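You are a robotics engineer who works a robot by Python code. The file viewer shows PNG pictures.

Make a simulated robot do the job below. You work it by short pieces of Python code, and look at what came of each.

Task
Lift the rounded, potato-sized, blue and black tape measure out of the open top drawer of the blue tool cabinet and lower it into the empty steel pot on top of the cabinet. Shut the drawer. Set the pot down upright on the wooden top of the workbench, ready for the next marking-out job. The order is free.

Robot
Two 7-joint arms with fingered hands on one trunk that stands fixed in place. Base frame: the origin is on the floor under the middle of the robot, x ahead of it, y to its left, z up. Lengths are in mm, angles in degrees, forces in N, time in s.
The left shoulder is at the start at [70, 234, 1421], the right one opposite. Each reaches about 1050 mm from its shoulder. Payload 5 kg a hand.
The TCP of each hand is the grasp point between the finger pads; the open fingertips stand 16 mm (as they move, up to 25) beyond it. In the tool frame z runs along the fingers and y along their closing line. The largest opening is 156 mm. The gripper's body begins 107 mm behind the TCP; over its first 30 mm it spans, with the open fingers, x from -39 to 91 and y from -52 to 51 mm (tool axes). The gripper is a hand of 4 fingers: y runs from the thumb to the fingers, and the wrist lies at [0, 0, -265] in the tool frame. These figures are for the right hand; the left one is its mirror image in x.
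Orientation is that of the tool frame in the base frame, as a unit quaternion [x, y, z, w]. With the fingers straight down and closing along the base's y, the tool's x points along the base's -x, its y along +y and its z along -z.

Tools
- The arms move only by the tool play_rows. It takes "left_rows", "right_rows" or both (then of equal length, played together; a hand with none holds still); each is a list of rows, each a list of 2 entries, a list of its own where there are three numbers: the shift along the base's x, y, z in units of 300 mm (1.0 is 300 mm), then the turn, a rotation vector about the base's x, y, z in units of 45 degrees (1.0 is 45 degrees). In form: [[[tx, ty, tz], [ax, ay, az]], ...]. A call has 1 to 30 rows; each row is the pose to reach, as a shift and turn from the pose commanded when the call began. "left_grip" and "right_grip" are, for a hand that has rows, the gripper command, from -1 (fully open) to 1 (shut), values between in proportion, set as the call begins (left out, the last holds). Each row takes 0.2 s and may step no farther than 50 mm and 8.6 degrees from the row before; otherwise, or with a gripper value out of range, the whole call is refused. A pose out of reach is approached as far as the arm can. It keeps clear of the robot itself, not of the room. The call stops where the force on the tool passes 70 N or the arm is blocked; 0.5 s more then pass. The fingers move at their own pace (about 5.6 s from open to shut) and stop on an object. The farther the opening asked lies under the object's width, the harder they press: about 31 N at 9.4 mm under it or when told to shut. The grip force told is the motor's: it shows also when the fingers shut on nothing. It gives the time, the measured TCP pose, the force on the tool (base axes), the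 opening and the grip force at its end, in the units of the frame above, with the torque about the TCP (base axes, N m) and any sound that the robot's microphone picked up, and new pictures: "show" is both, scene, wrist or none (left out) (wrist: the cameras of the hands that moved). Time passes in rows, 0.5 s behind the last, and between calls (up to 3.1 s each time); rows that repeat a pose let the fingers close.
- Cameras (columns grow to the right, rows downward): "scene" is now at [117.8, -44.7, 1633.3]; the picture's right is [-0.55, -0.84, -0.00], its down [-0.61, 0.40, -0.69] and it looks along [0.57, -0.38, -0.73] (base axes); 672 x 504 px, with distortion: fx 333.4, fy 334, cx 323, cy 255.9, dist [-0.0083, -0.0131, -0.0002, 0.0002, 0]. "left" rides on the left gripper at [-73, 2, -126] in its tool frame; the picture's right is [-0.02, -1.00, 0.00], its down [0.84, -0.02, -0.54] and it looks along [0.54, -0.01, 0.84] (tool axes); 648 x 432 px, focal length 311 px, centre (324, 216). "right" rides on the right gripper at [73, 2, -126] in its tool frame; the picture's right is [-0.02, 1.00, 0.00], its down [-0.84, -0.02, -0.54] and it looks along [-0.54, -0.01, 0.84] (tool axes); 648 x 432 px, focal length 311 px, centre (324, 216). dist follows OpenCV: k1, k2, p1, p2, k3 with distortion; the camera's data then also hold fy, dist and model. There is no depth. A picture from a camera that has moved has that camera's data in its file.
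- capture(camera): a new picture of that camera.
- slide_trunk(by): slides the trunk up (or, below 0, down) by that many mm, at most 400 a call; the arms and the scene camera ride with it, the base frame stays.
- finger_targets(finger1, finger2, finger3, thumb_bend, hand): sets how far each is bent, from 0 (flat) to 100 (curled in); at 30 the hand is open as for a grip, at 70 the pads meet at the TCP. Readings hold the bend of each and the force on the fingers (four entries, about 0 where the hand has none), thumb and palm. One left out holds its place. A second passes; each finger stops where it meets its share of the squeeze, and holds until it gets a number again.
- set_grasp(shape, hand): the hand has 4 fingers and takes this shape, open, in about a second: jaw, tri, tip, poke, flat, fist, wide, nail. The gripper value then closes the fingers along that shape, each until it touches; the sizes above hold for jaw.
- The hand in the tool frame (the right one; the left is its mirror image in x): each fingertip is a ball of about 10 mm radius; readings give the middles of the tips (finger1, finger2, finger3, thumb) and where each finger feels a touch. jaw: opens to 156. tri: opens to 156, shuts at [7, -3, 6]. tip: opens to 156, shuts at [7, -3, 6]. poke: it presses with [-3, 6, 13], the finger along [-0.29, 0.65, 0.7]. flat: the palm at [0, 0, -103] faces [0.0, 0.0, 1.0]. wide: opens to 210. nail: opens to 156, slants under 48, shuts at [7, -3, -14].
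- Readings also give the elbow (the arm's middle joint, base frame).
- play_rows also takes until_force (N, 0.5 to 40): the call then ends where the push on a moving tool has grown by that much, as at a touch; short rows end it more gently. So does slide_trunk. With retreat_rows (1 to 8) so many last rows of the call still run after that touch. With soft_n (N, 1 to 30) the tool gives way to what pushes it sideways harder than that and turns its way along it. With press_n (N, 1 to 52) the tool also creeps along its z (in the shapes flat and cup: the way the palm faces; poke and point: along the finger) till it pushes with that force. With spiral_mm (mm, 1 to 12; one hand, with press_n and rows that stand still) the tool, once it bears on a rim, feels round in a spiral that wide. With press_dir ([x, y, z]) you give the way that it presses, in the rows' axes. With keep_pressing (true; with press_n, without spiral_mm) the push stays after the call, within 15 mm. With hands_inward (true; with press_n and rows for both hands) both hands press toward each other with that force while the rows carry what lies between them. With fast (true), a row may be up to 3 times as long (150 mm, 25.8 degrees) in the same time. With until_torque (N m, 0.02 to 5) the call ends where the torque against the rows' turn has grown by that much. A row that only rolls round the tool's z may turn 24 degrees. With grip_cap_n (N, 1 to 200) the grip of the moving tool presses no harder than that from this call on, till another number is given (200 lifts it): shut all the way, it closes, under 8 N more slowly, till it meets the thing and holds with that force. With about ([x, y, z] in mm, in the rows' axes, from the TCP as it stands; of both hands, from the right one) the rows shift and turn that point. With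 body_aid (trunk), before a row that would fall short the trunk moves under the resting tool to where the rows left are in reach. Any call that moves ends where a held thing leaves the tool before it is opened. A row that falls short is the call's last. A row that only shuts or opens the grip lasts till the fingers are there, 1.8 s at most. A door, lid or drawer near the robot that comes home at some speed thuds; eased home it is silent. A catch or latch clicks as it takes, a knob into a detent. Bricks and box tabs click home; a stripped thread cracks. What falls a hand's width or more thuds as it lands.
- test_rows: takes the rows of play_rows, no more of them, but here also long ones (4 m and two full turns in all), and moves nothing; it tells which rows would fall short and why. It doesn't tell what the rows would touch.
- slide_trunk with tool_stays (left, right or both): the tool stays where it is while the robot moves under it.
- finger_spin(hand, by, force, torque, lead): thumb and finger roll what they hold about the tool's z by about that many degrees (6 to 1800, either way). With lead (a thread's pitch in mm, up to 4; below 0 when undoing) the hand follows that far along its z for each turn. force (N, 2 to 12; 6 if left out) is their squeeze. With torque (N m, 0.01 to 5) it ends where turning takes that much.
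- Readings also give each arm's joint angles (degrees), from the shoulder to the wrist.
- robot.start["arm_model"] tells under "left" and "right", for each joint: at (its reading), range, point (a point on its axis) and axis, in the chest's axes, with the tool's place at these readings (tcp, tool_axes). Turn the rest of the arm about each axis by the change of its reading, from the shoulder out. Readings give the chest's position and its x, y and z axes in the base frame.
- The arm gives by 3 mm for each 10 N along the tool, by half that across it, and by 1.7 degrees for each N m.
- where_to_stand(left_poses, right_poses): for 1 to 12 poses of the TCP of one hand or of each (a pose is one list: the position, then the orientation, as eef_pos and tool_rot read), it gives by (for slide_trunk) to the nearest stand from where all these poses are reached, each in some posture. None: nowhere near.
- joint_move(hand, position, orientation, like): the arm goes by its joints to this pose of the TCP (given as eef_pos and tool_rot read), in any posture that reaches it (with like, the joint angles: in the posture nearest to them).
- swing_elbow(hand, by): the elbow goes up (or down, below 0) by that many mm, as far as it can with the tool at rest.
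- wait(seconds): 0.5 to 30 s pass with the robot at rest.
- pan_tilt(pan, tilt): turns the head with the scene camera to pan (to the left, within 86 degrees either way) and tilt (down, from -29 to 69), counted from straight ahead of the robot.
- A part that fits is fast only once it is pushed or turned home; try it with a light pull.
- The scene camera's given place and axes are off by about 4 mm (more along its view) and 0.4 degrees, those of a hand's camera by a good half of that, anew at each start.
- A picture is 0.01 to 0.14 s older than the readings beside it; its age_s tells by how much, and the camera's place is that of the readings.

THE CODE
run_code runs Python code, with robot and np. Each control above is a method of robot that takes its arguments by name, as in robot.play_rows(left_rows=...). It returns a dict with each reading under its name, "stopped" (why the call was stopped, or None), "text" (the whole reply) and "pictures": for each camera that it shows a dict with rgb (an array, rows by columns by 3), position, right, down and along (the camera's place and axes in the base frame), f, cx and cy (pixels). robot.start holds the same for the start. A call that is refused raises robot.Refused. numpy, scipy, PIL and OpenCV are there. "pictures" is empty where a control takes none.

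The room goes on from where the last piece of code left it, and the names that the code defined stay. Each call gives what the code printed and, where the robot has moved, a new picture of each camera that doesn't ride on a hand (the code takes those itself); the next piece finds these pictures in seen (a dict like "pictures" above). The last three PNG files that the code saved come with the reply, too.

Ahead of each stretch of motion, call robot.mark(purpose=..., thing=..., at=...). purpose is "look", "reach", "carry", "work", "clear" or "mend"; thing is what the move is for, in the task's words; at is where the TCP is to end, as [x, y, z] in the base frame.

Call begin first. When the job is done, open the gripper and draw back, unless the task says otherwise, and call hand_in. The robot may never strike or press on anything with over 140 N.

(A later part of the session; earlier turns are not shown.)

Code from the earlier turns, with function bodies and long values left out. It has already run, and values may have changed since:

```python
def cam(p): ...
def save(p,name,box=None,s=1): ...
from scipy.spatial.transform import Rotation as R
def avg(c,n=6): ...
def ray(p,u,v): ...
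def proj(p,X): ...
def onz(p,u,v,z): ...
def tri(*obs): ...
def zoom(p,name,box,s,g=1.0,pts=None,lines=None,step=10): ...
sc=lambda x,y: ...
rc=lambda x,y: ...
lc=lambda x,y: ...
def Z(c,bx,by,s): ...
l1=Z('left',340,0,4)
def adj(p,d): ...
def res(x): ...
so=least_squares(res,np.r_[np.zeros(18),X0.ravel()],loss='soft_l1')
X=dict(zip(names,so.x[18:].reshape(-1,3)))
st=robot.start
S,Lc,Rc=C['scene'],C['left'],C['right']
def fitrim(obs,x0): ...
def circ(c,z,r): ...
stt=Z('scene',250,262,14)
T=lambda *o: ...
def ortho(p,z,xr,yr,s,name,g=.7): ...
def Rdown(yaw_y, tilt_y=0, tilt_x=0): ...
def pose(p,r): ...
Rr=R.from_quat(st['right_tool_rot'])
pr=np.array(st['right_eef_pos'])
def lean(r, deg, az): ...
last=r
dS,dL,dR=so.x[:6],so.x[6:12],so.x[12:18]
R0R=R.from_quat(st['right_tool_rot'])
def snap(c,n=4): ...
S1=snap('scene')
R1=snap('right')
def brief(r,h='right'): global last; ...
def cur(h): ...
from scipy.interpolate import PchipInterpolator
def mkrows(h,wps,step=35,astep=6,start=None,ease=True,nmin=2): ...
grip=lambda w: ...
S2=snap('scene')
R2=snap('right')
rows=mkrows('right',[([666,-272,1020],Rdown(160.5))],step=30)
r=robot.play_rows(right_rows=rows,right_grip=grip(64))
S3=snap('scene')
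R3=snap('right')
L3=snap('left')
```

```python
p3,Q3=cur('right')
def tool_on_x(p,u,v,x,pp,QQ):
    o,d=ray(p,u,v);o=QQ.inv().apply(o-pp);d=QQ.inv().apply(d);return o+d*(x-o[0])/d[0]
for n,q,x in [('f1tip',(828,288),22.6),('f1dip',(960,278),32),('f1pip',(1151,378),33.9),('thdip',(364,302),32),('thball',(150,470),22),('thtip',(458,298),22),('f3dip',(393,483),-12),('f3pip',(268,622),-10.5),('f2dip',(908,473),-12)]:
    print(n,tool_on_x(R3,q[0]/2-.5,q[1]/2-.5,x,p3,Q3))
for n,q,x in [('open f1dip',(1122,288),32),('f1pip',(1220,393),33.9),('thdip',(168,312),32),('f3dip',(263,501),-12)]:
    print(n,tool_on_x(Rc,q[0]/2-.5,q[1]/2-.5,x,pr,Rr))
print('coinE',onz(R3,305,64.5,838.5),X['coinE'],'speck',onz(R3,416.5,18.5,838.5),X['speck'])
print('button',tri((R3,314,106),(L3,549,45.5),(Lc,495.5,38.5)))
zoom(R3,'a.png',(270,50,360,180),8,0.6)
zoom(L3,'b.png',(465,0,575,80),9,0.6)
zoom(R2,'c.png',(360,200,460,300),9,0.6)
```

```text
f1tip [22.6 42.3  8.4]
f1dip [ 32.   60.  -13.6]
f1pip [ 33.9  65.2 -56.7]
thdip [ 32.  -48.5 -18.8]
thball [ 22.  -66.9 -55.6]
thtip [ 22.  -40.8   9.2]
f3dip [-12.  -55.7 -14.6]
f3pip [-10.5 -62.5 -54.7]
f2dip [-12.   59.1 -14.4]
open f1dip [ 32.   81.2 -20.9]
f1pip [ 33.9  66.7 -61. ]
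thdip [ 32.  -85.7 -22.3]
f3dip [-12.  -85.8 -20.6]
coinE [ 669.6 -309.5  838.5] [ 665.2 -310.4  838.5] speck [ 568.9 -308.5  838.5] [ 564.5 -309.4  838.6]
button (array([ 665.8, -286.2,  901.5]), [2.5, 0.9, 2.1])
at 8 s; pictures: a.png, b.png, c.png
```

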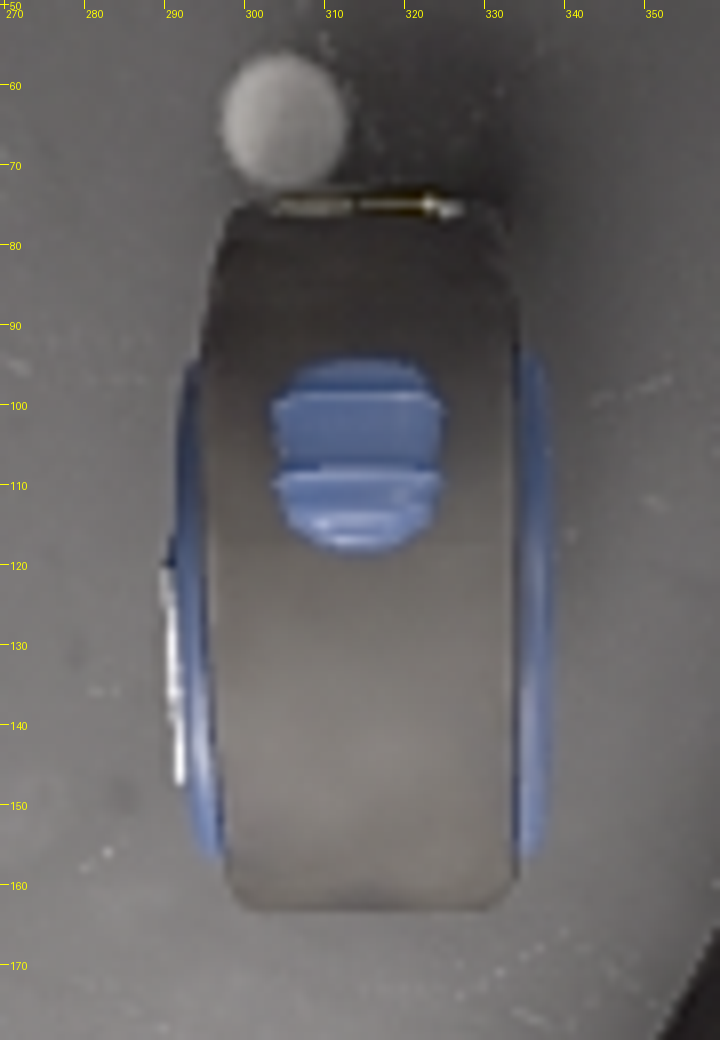

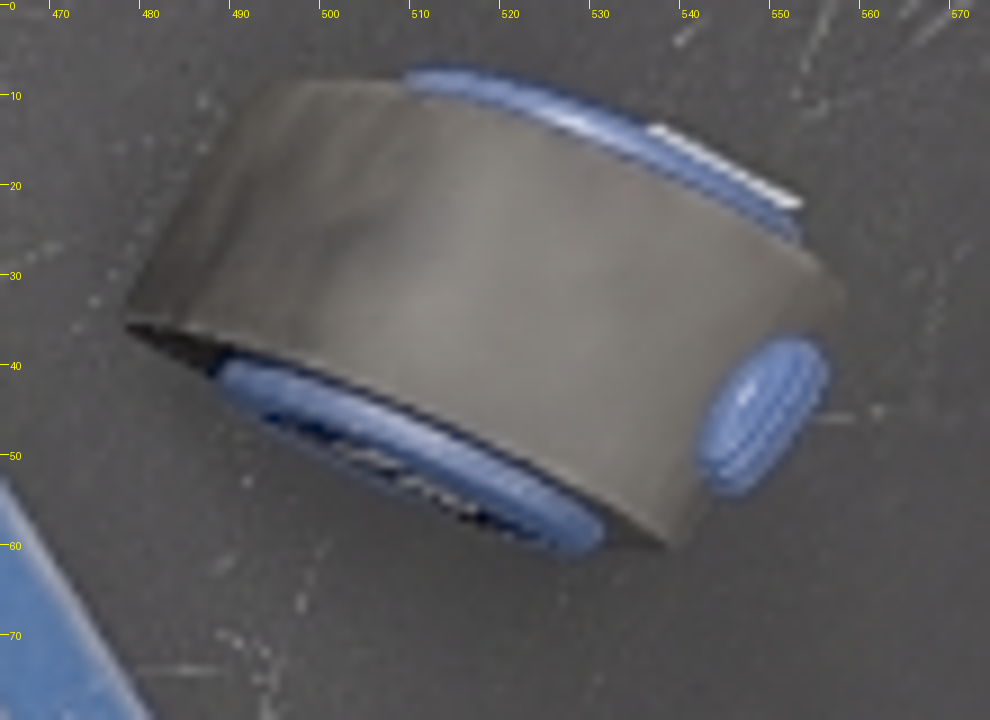

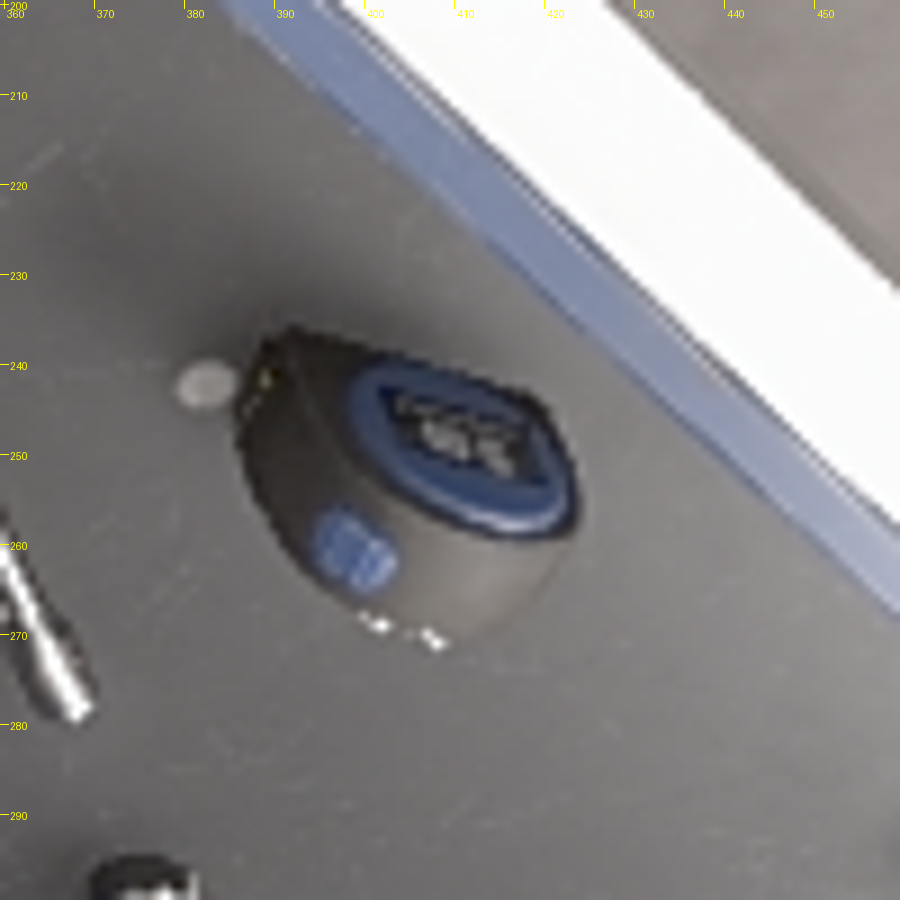

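```python
r=robot.finger_targets(finger1=0,finger2=0,hand='right');brief(r)
rr=robot.capture(camera='right');print({k:v for k,v in rr.items() if k.startswith('right_') })
R4=snap('right');L4=snap('left')
zoom(R4,'b.png',(0,0,648,432),2,0.7,step=50)
```

```text
t 9.7 stopped None
  right_eef_pos [666.1, -271.3, 1021.2]
  right_tool_rot [-0.578, 0.816, 0.002, 0.001]
  right_force [0.6, 0.0, 0.6]
  right_mean force [0.07, 0.05, -0.21]
  right_torque [0.0, 0.0, 0.01]
  right_grip_width 141.2
  right_finger_force 0.0
  right_shape fingers
  right_bend [9.0, 9.0, 54.0, 42.0]
  right_finger forces [0.1, 0.0, 0.1, 0.1, 0.0, 0.0]
  right_fingertips [[21.2, 114.6, -8.7], [-21.6, 114.4, -8.6], [-22.3, -40.4, 5.8], [22.1, -42.1, 5.8]]
  right_joint angles [-52.1, 140.7, 30.7, 82.4, -53.9, 65.5, 39.0]
  right_elbow [309.2, -443.6, 1440.3]
  chest position [0.6, -0.5, 1292.0]
{}
at 10 s; pictures: scene, b.png
```

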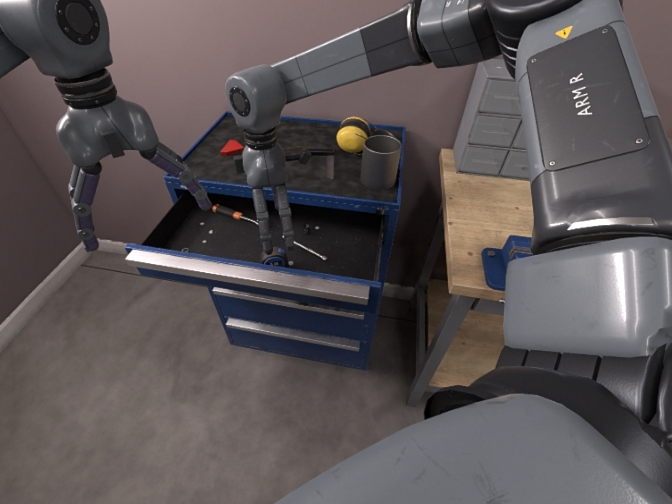

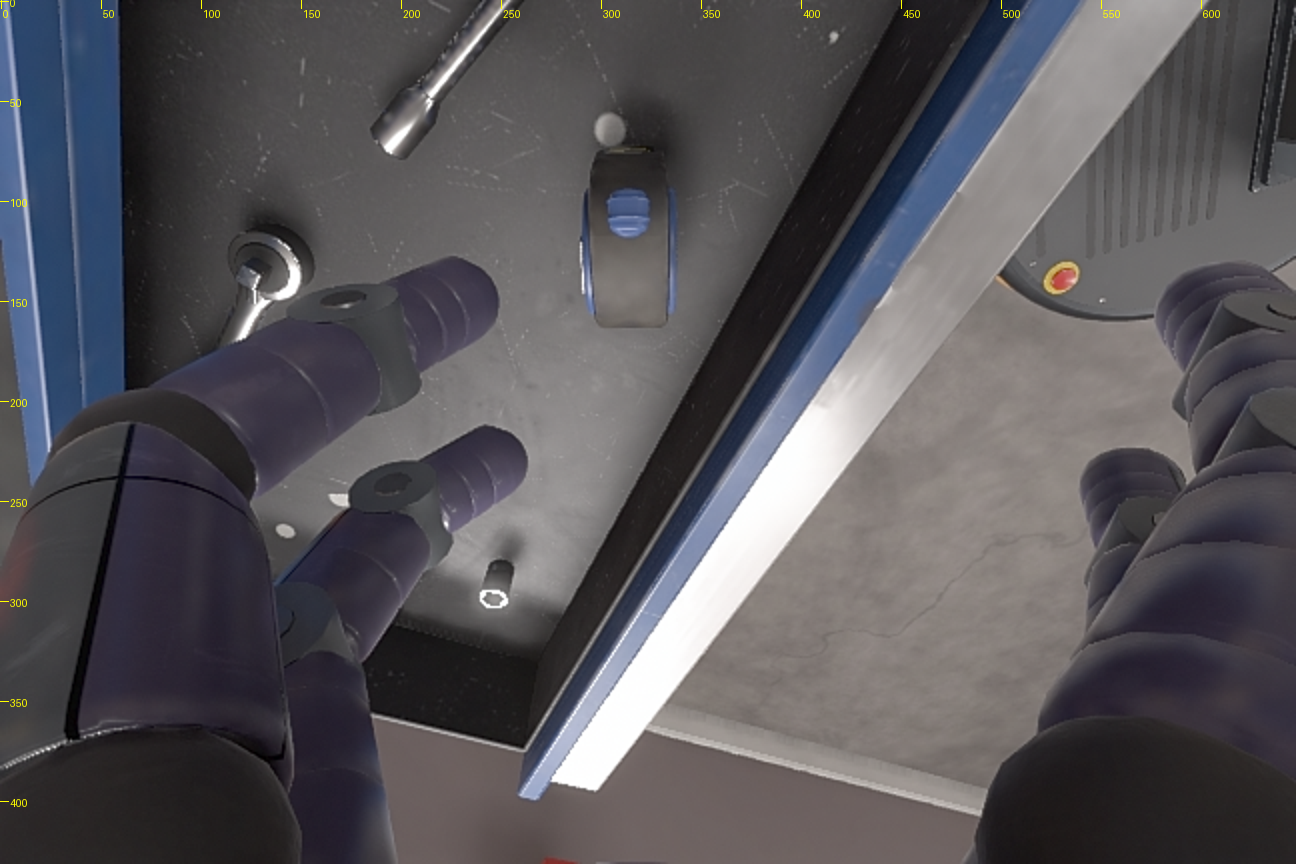

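```python
r=robot.set_grasp(shape='flat',hand='right');brief(r)
R4=snap('right');L4=snap('left')
zoom(R4,'b.png',(0,0,648,432),2,0.7,step=50);zoom(L4,'c.png',(448,0,648,200),5,0.7,step=20)
```

```text
t 10.6 stopped None
  right_eef_pos [666.1, -271.4, 1021.2]
  right_tool_rot [-0.578, 0.816, 0.002, 0.001]
  right_force [0.9, 1.0, 0.8]
  right_torque [-0.03, 0.03, 0.01]
  right_grip_width 0.1
  right_finger_force 0.1
  right_shape flat
  right_bend [50.0, 62.0, 63.0, 75.0]
  right_finger forces [0.0, 0.1, 0.1, 0.1, 0.0, 0.1]
  right_fingertips [[21.5, 42.2, 19.4], [-21.8, 16.2, 16.8], [-21.6, -13.3, 16.3], [22.2, 30.9, 0.9]]
  right_joint angles [-52.1, 140.6, 30.7, 82.4, -53.9, 65.5, 39.0]
  right_elbow [309.2, -443.6, 1440.3]
  chest position [0.7, -0.5, 1292.0]
at 11 s; pictures: scene, b.png, c.png
```

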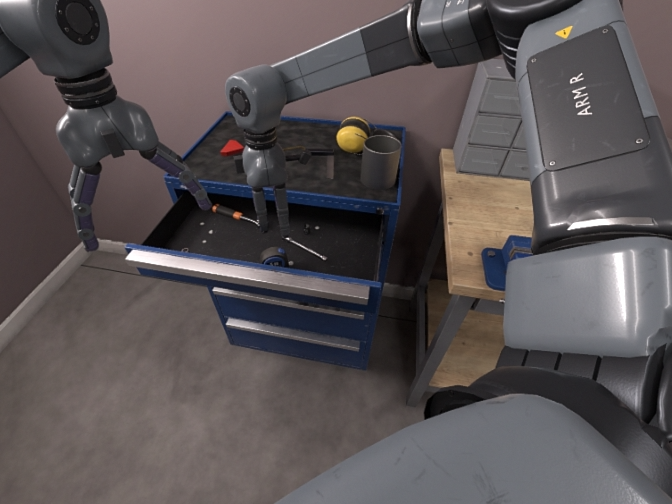

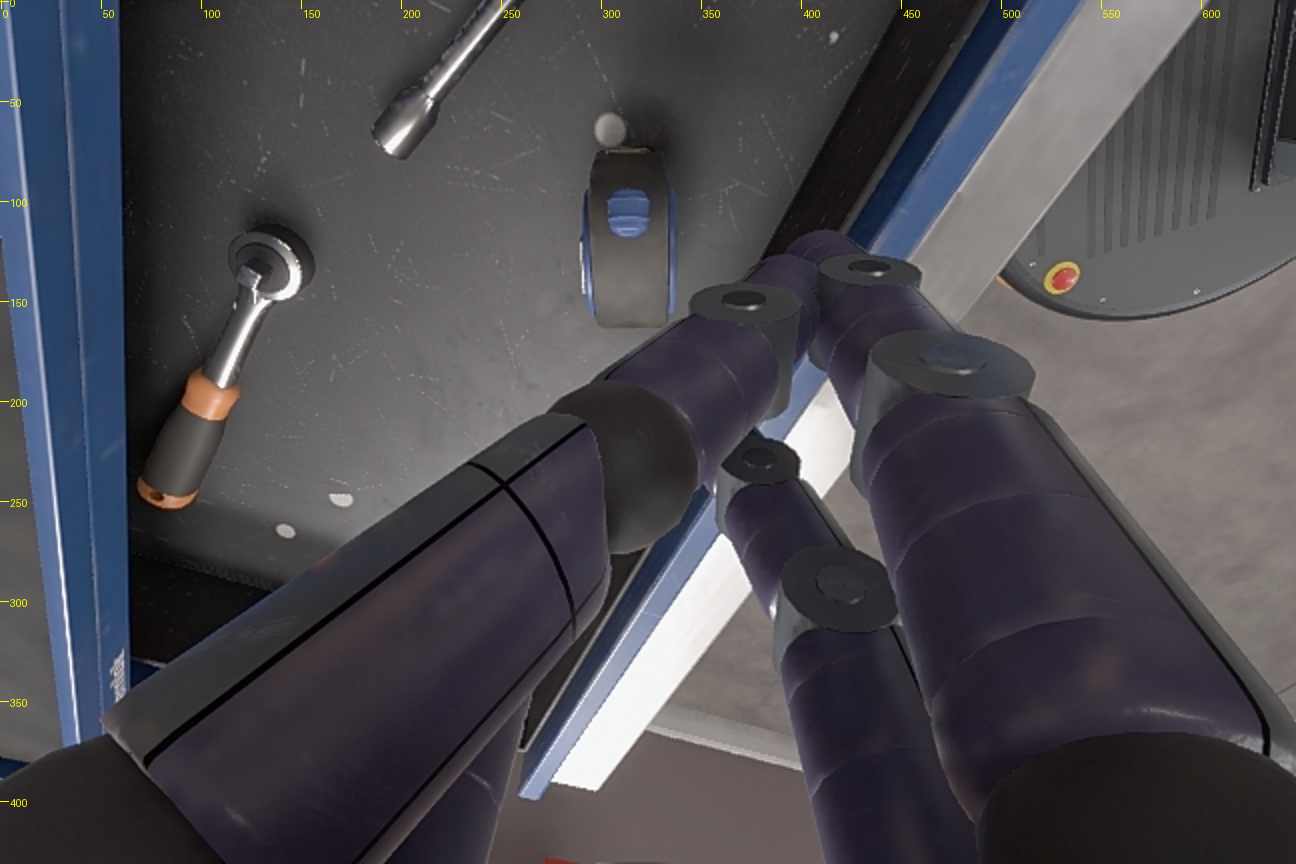

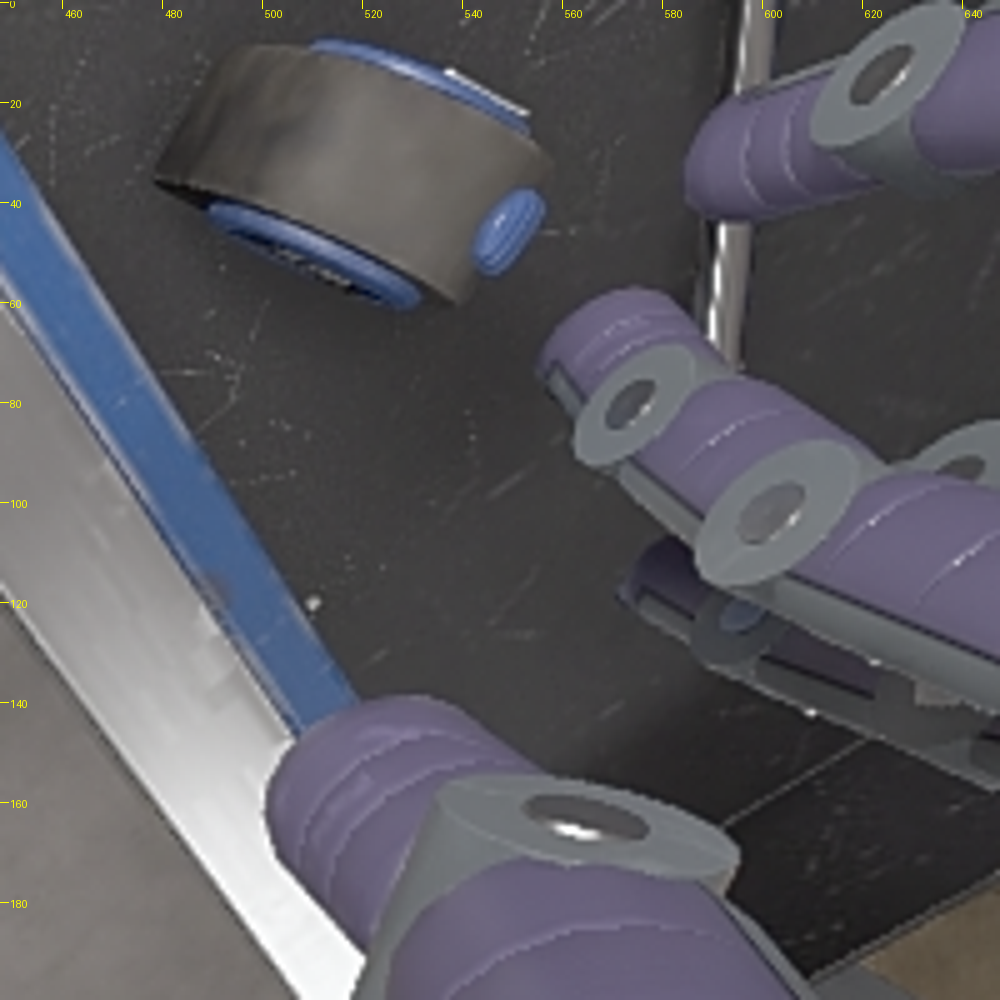

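```python
r=robot.finger_targets(thumb_bend=56,finger3=48,hand='right');brief(r)
R5=snap('right');L5=snap('left')
zoom(R5,'b.png',(0,0,648,432),2,0.7,step=50);zoom(L5,'c.png',(448,0,648,200),5,0.7,step=20)
```

```text
t 11.9 stopped None
  right_eef_pos [666.2, -271.4, 1021.1]
  right_tool_rot [-0.578, 0.816, 0.002, 0.001]
  right_force [0.6, 0.2, -0.5]
  right_mean force [0.05, -0.02, 0.1]
  right_torque [0.05, -0.04, -0.01]
  right_grip_width 26.2
  right_finger_force 0.1
  right_shape fingers
  right_bend [62.0, 64.0, 54.0, 32.0]
  right_finger forces [0.1, 0.0, 0.1, 0.0, 0.0, 0.1]
  right_fingertips [[21.7, 15.4, 18.1], [-22.5, 11.9, 17.2], [-21.7, -37.1, 13.8], [22.3, -26.3, 15.4]]
  right_joint angles [-52.1, 140.7, 30.7, 82.4, -53.9, 65.5, 39.0]
  right_elbow [309.2, -443.6, 1440.3]
  chest position [0.7, -0.5, 1292.0]
at 12 s; pictures: scene, b.png, c.png
```

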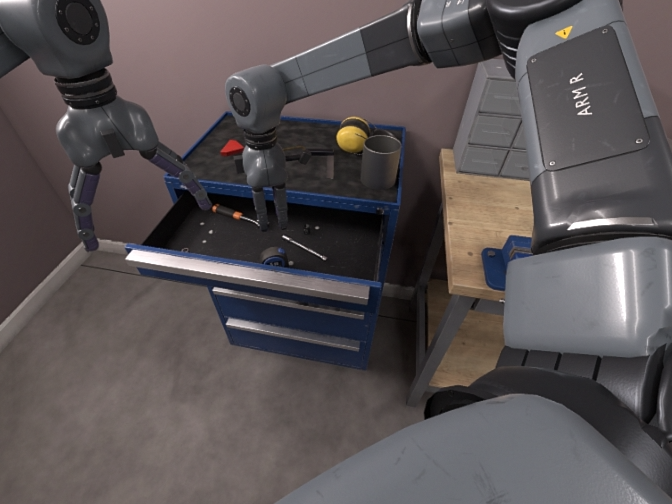

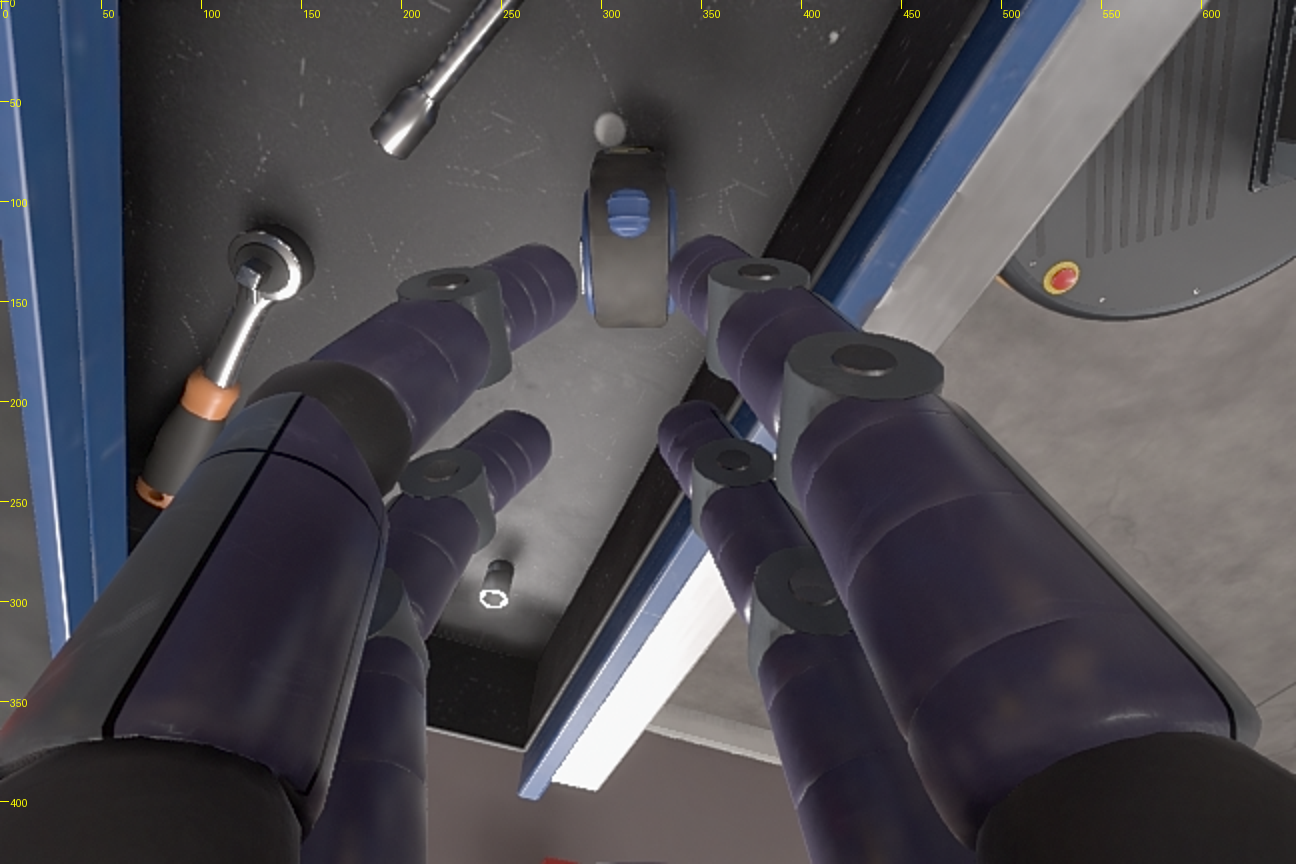

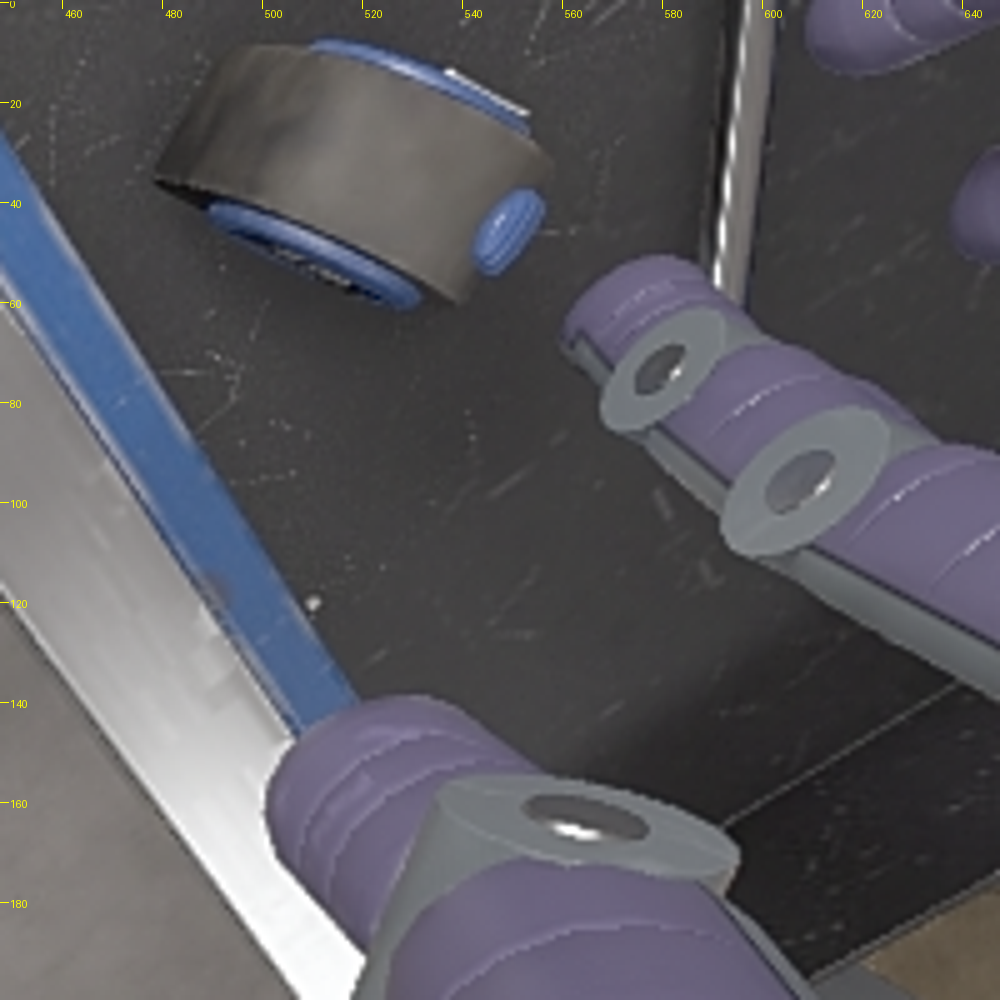

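```python
R6=snap('right');p3,Q3=cur('right')
print(np.abs(R6['rgb']-R5['rgb']).mean())
for n,q,x in [('f1tip',(708,272),22),('f1dip',(759,271),32),('f1pip',(864,360),33.9),('thdip',(449,280),32),('thball',(322,438),22),('thtip',(538,282),22),('f3dip',(441,470),-12),('f2dip',(733,460),-12),('f3tip',(518,443),-22)]:
    print(n,tool_on_x(R5,q[0]/2-.5,q[1]/2-.5,x,p3,Q3))
zoom(R6,'b.png',(0,0,648,432),2,0.7,step=50)
print(robot.capture(camera='right')['text'])
# drawer front top edge
print('front top L',tri((R3,259.5,398),(S,145.3,277.3)))
for z in(932,936):
    print([onz(R3,u/2-.5,v/2-.5,z) for u,v in[(1028,0),(870,250),(760,430),(520,797)]])
    print([onz(Lc,*l1(u,v)[1:],z) for u,v in[(238,0),(648,608)]])
```

```text
2.1376793862406647
f1tip [22.  16.2 24.2]
f1dip [32.  23.6 -5.8]
f1pip [ 33.9  31.4 -49.3]
thdip [ 32.  -37.1  -7.5]
thball [ 22.  -46.9 -48.2]
thtip [ 22.  -24.9  19.3]
f3dip [-12.  -46.9 -10. ]
f2dip [-12.   20.6  -7.8]
f3tip [-22.  -35.1  15.8]
taken
front top L (array([874.8,  35.8, 928.9]), [1.3, 1.3])
[array([ 537.3, -307.3,  932. ]), array([ 591.4, -252. ,  932. ]), array([ 646.6, -193.7,  932. ]), array([873.4,  32.1, 932. ])]
[array([ 705.8, -132.6,  932. ]), array([ 503.4, -334.8,  932. ])]
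[array([ 539.2, -307.9,  936. ]), array([ 592.3, -253.6,  936. ]), array([ 646.4, -196.4,  936. ]), array([869. ,  25.1, 936. ])]
[array([ 705.7, -131.8,  936. ]), array([ 504.9, -332.4,  936. ])]
at 12 s; pictures: b.png
```

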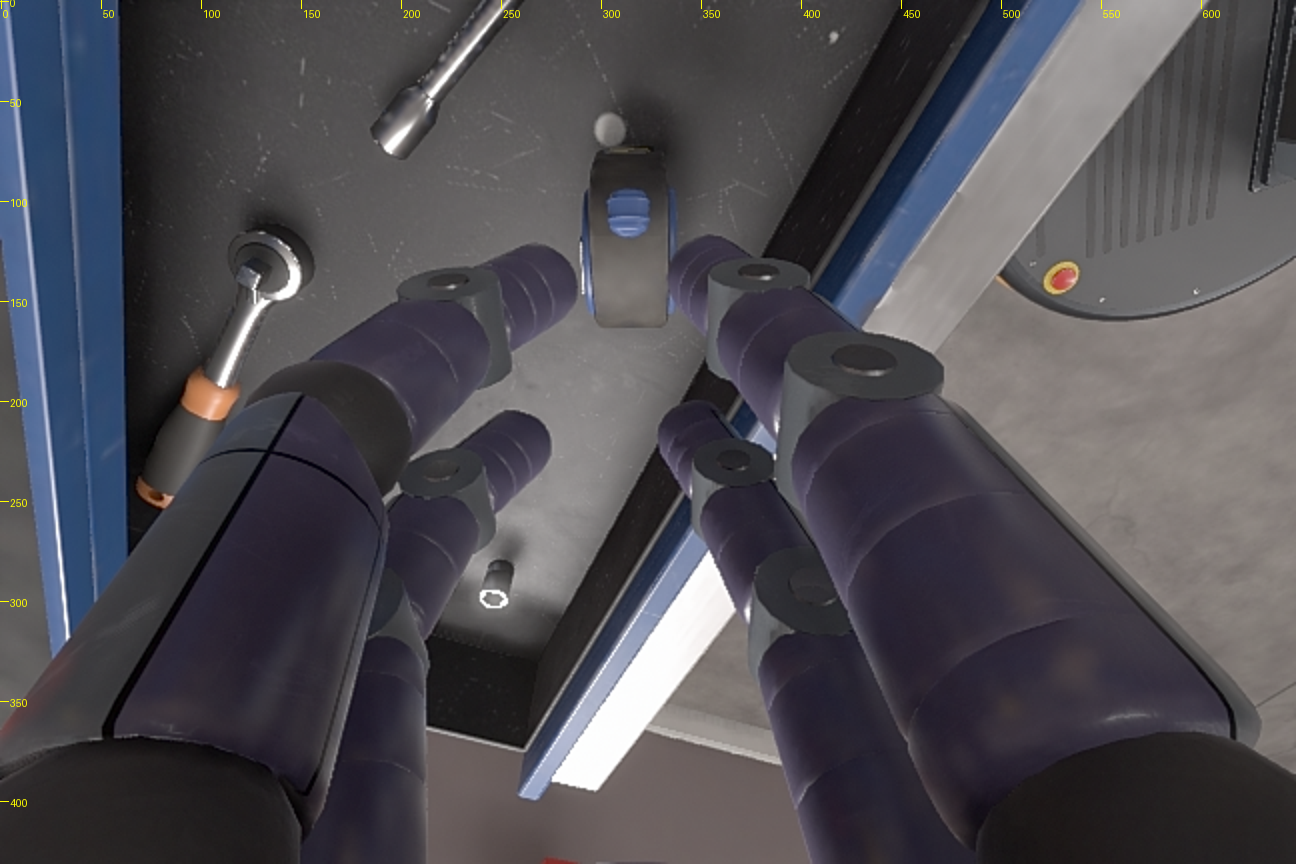

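```python
r=robot.finger_targets(thumb_bend=39,finger3=43,hand='right');brief(r)
R6=snap('right')
zoom(R6,'b.png',(0,0,648,432),2,0.7,step=50)
```

```text
t 12.9 stopped None
  right_eef_pos [666.1, -271.4, 1021.2]
  right_tool_rot [-0.578, 0.816, 0.002, 0.001]
  right_force [0.6, 0.1, 0.0]
  right_mean force [0.24, 0.09, -0.04]
  right_torque [0.02, 0.02, -0.02]
  right_grip_width 70.3
  right_finger_force 0.1
  right_shape fingers
  right_bend [62.0, 64.0, 43.0, 42.0]
  right_finger forces [0.1, 0.0, 0.0, 0.0, 0.0, 0.1]
  right_fingertips [[21.7, 15.4, 18.1], [-22.5, 11.9, 17.2], [-21.9, -62.3, 6.7], [21.8, -70.3, 6.4]]
  right_joint angles [-52.1, 140.7, 30.7, 82.4, -53.9, 65.5, 39.0]
  right_elbow [309.2, -443.6, 1440.3]
  chest position [0.7, -0.5, 1292.0]
at 13 s; pictures: scene, b.png
```

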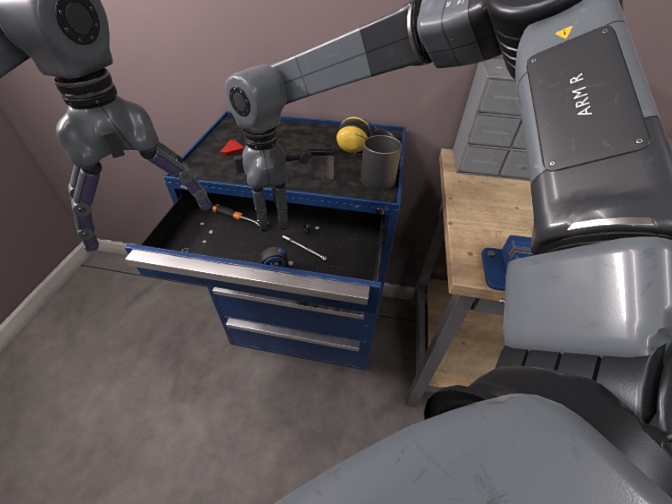

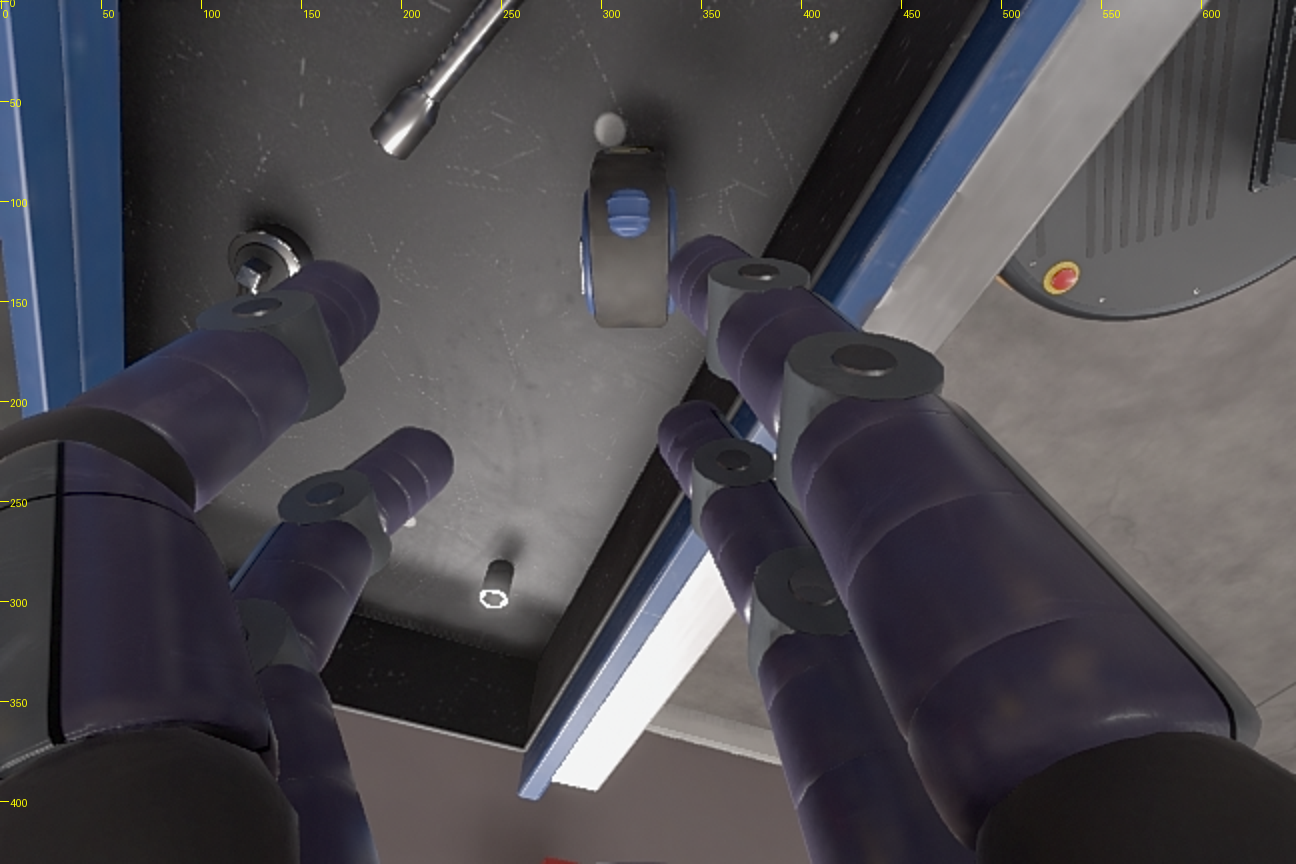

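```python
a=ray(R3,336.5,93.3)[1];b=ray(R3,335.5,157.3)[1];m=(a+b)/np.linalg.norm(a+b);o=R3['position']
for z in(872,875,878):
    t=(z-o[2])/m[2];print(z,o+t*m,'r',t*np.sin(np.arccos(a@b)/2),'body r',t*np.sin(np.arccos(m@ray(R3,335.5,163.3)[1])))
print('faces',onz(R3,338.7,125,880),onz(R3,291.2,125,880),onz(R3,289.8,125,880))
print('hook',onz(R3,314,73,842))
r22=Z('r',360,200,9)
print('disc c',tri((R2,*r22(458,445)[1:]),(R3,337,125.3),(S,*stt(412,462)[1:])))
print('yaw',onz(R3,334.2,100,890)-onz(R3,334,160,890),onz(R3,294.7,100,890)-onz(R3,297.3,160,890))
print('clip',onz(R3,290,120,895),onz(R3,292,147.5,895))
zoom(S2,'a.png',(250,235,305,285),16,0.6)
```

```text
872 [ 659.9 -257.2  872. ] r 27.14799987947045 body r 32.49047978680347
875 [ 659.6 -258.1  875. ] r 26.85130452697507 body r 32.13539748254947
878 [ 659.4 -259.   878. ] r 26.554609174479687 body r 31.780315178295467
faces [ 656.8 -259.7  880. ] [ 695.  -274.2  880. ] [ 696.1 -274.6  880. ]
hook [ 664.4 -300.5  842. ]
disc c (array([ 657.1, -258.3,  874.6]), [1.8, 1.5, 1.9])
yaw [-17.4 -47.8   0. ] [-18.4 -47.4   0. ]
clip [ 691.1 -281.9  895. ] [ 699.  -260.2  895. ]
at 13 s; pictures: a.png
```

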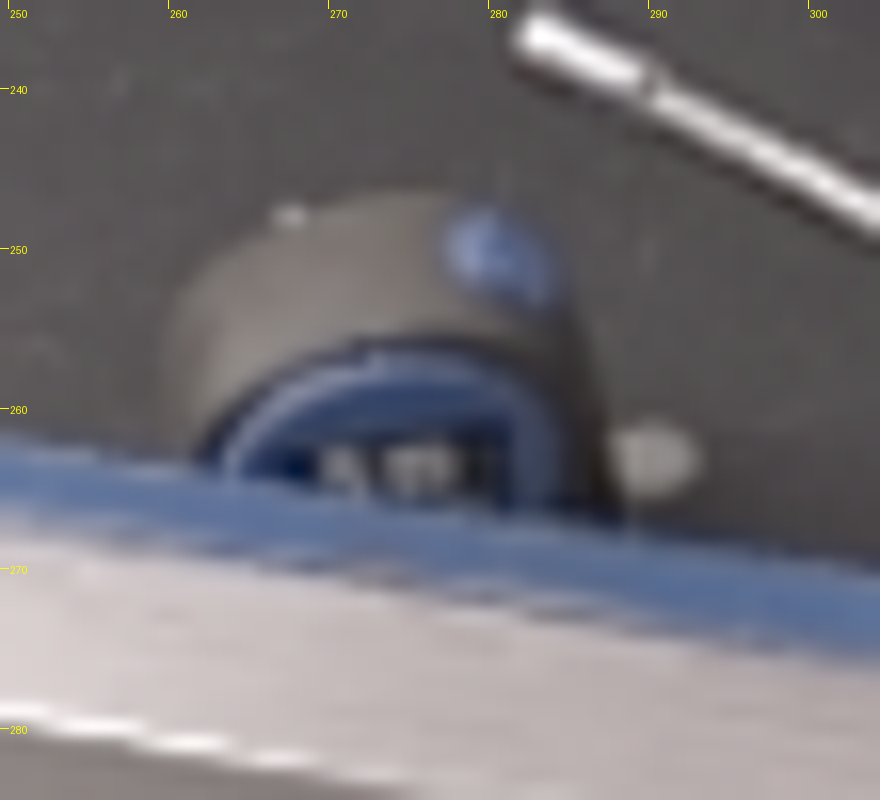

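```python
yaw=158.5;yh=np.array([np.cos(np.radians(yaw)),np.sin(np.radians(yaw)),0])
Qg=Rdown(yaw,tilt_x=-11)
tc=np.array([676.,-264.,892.])
f1=np.array(last['right_fingertips'][0])
pg=tc+yh*33.5-Qg.apply(f1)
nD=np.array([0.711,-0.703,0])
print(pg,[(pg+Qg.apply(t)).round(1) for t in last['right_fingertips']])
for t in([-22.5,11.9,17.2],[-22.5,20.6,-8],[-22.5,29,-49]): 
    w=pg+Qg.apply(t);print(w,w@nD-596.5)
robot.mark(purpose="reach",thing="tape measure",at=[float(v) for v in pg])
rows=mkrows('right',[(pg+[0,0,58],Qg)],step=15,astep=3)
r=robot.play_rows(right_rows=rows);brief(r)
R7=snap('right');L7=snap('left')
def tipsw(h='right'):
    p,Q=cur(h);return p+Q.apply(last[h+'_fingertips'])
print(tipsw())
xh=np.cross(yh,[0,0,-1.])
def disc(c,r):
    t=np.linspace(0,2*np.pi,41);return c+r*np.outer(np.cos(t),xh)+r*np.outer(np.sin(t),[0,0,1])
dc=np.array([676.4,-263.5,874.5])
ln=[disc(dc+yh*20,26),disc(dc-yh*20,26)]+[np.array([w,w-[0,0,58]]) for w in tipsw()]
zoom(R7,'a.png',(120,30,450,300),4,0.7,step=20,lines=ln);zoom(L7,'b.png',(400,0,648,160),5,0.7,step=20,lines=ln)
```

```text
[ 670.1 -238.3  906.8] [array([ 644.8, -251.7,  892. ]), array([ 664.4, -211.9,  892.2]), array([ 733.8, -239.9,  888.4]), array([ 725.1, -283.5,  887.1])]
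[ 664.4 -211.9  892.2] 24.858671328483297
[ 660.9 -210.6  918.6] 21.428513402565954
[ 660.5 -210.4  960.5] 21.040161444612977
t 14.6 stopped None
  right_eef_pos [670.9, -236.4, 963.4]
  right_tool_rot [-0.561, 0.822, 0.076, -0.055]
  right_force [0.2, -0.5, 0.4]
  right_torque [0.02, -0.01, 0.02]
  right_grip_width 70.6
  right_finger_force 0.0
  right_shape fingers
  right_bend [62.0, 64.0, 43.0, 42.0]
  right_finger forces [0.0, 0.1, 0.0, 0.1, 0.0, 0.1]
  right_fingertips [[21.7, 15.4, 18.1], [-22.5, 11.9, 17.2], [-21.3, -62.1, 6.2], [21.8, -70.3, 6.4]]
  right_joint angles [-65.8, 146.7, 35.6, 69.9, -46.4, 71.7, 36.1]
  right_elbow [360.9, -411.1, 1390.9]
  right joints allow a turn about the tool's z of [130.0, -200.0]
  chest position [0.7, 0.1, 1290.2]
[[ 645.7 -249.9  948.6]
 [ 665.2 -210.1  948.6]
 [ 734.4 -238.4  945.6]
 [ 726.1 -281.5  944.1]]
at 15 s; pictures: scene, a.png, b.png
```

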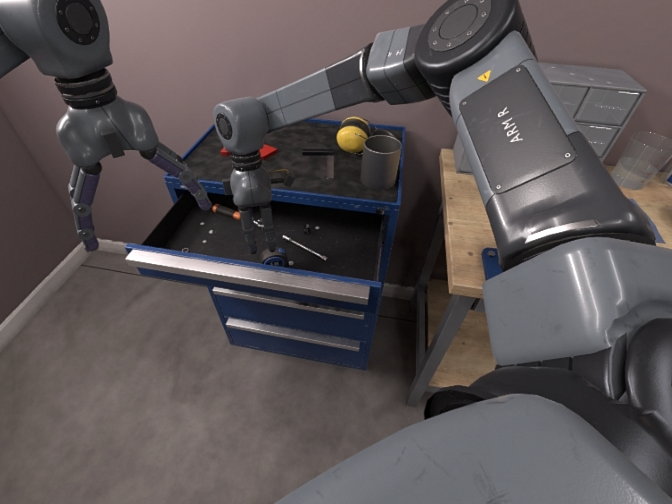

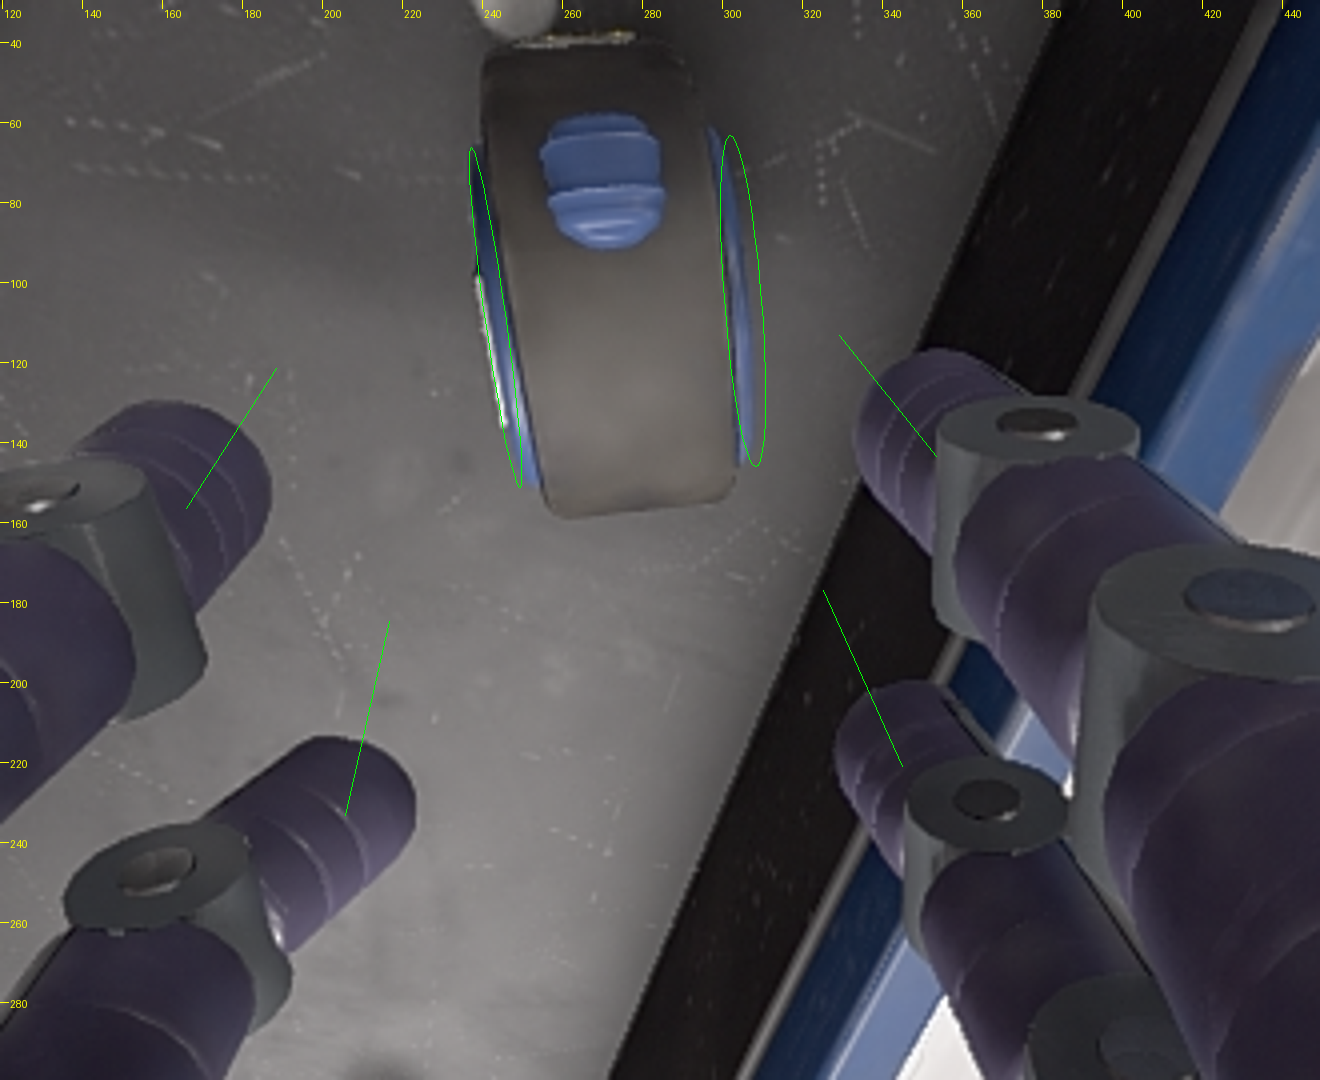

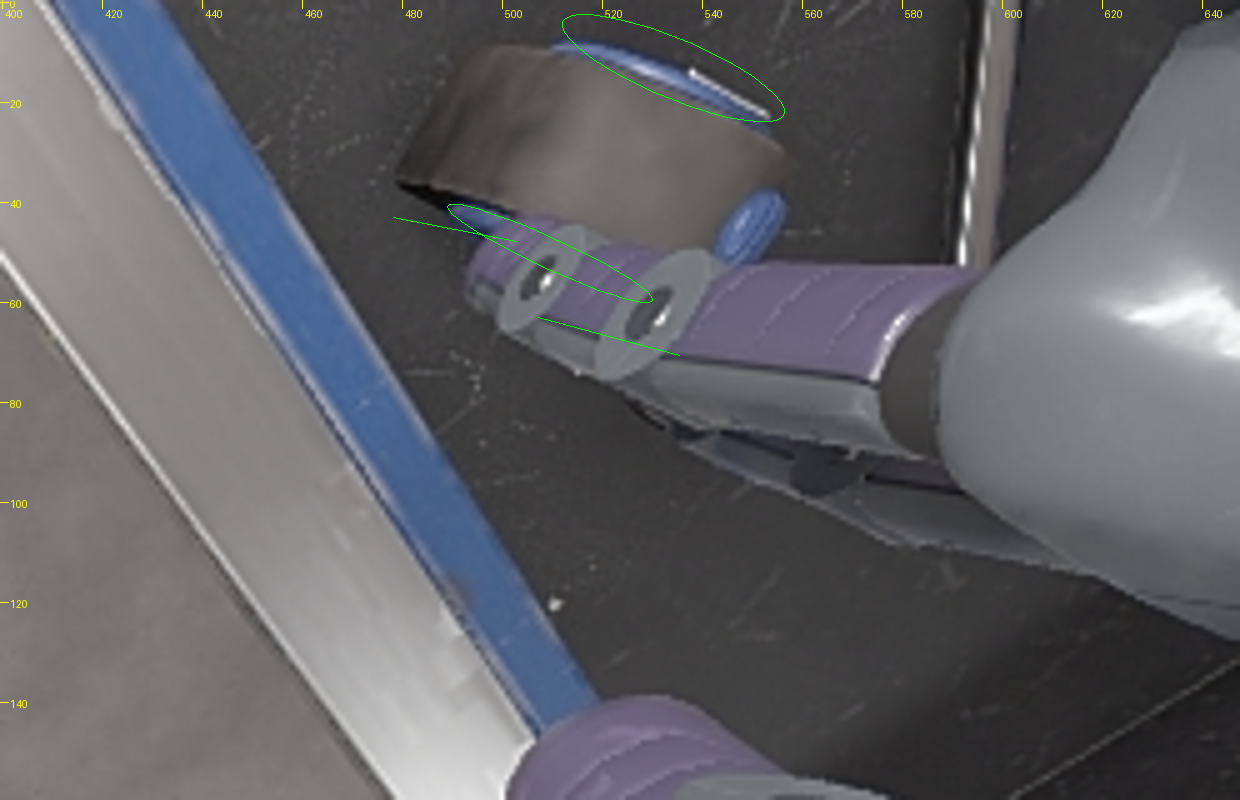

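```python
pg2=np.array([676.2,-264.2,892.5])+yh*30.5-Qg.apply(f1)
p0=0.5*(cur('right')[0]+pg+[0,0,58])
rows=mkrows('right',[(pg2+yh*3+[0,0,10],Qg),(pg2,Qg)],step=9,start=(p0,Qg))
r=robot.play_rows(right_rows=rows);brief(r)
R8=snap('right');L8=snap('left');S8=snap('scene')
print(tipsw())
ln=[disc(dc+yh*20,26),disc(dc-yh*20,26)]
zoom(R8,'a.png',(120,30,450,300),4,0.7,step=20,lines=ln,pts=tipsw());zoom(L8,'b.png',(400,0,648,160),5,0.7,step=20);zoom(S8,'c.png',(230,200,320,290),10,0.6)
```

```text
t 15.5 stopped None
  right_eef_pos [669.3, -237.4, 952.9]
  right_tool_rot [-0.562, 0.822, 0.076, -0.055]
  right_force [-1.2, 0.3, -0.4]
  right_torque [-0.01, -0.01, -0.02]
  right_grip_width 70.6
  right_finger_force 0.0
  right_shape fingers
  right_bend [62.0, 64.0, 43.0, 42.0]
  right_finger forces [0.1, 0.1, 0.1, 0.1, 0.0, 0.1]
  right_fingertips [[21.7, 15.4, 18.1], [-22.5, 11.9, 17.2], [-21.3, -62.1, 6.2], [21.8, -70.3, 6.4]]
  right_joint angles [-66.6, 146.8, 35.3, 69.8, -46.5, 70.7, 35.9]
  right_elbow [356.6, -410.0, 1387.8]
  right hand out of reach, approached as far as the arm can row 3 (row 3: joint 1, 2 at its end (1 is at the shoulder); short by 9.0 mm and 0.0 degrees)
  right joints allow a turn about the tool's z of [130.0, -200.0]
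  chest position [0.5, -0.4, 1290.3]
[[ 644.2 -251.   938.1]
 [ 663.5 -211.1  938.1]
 [ 732.8 -239.3  935.1]
 [ 724.6 -282.4  933.6]]
at 16 s; pictures: scene, a.png, b.png, c.png
```

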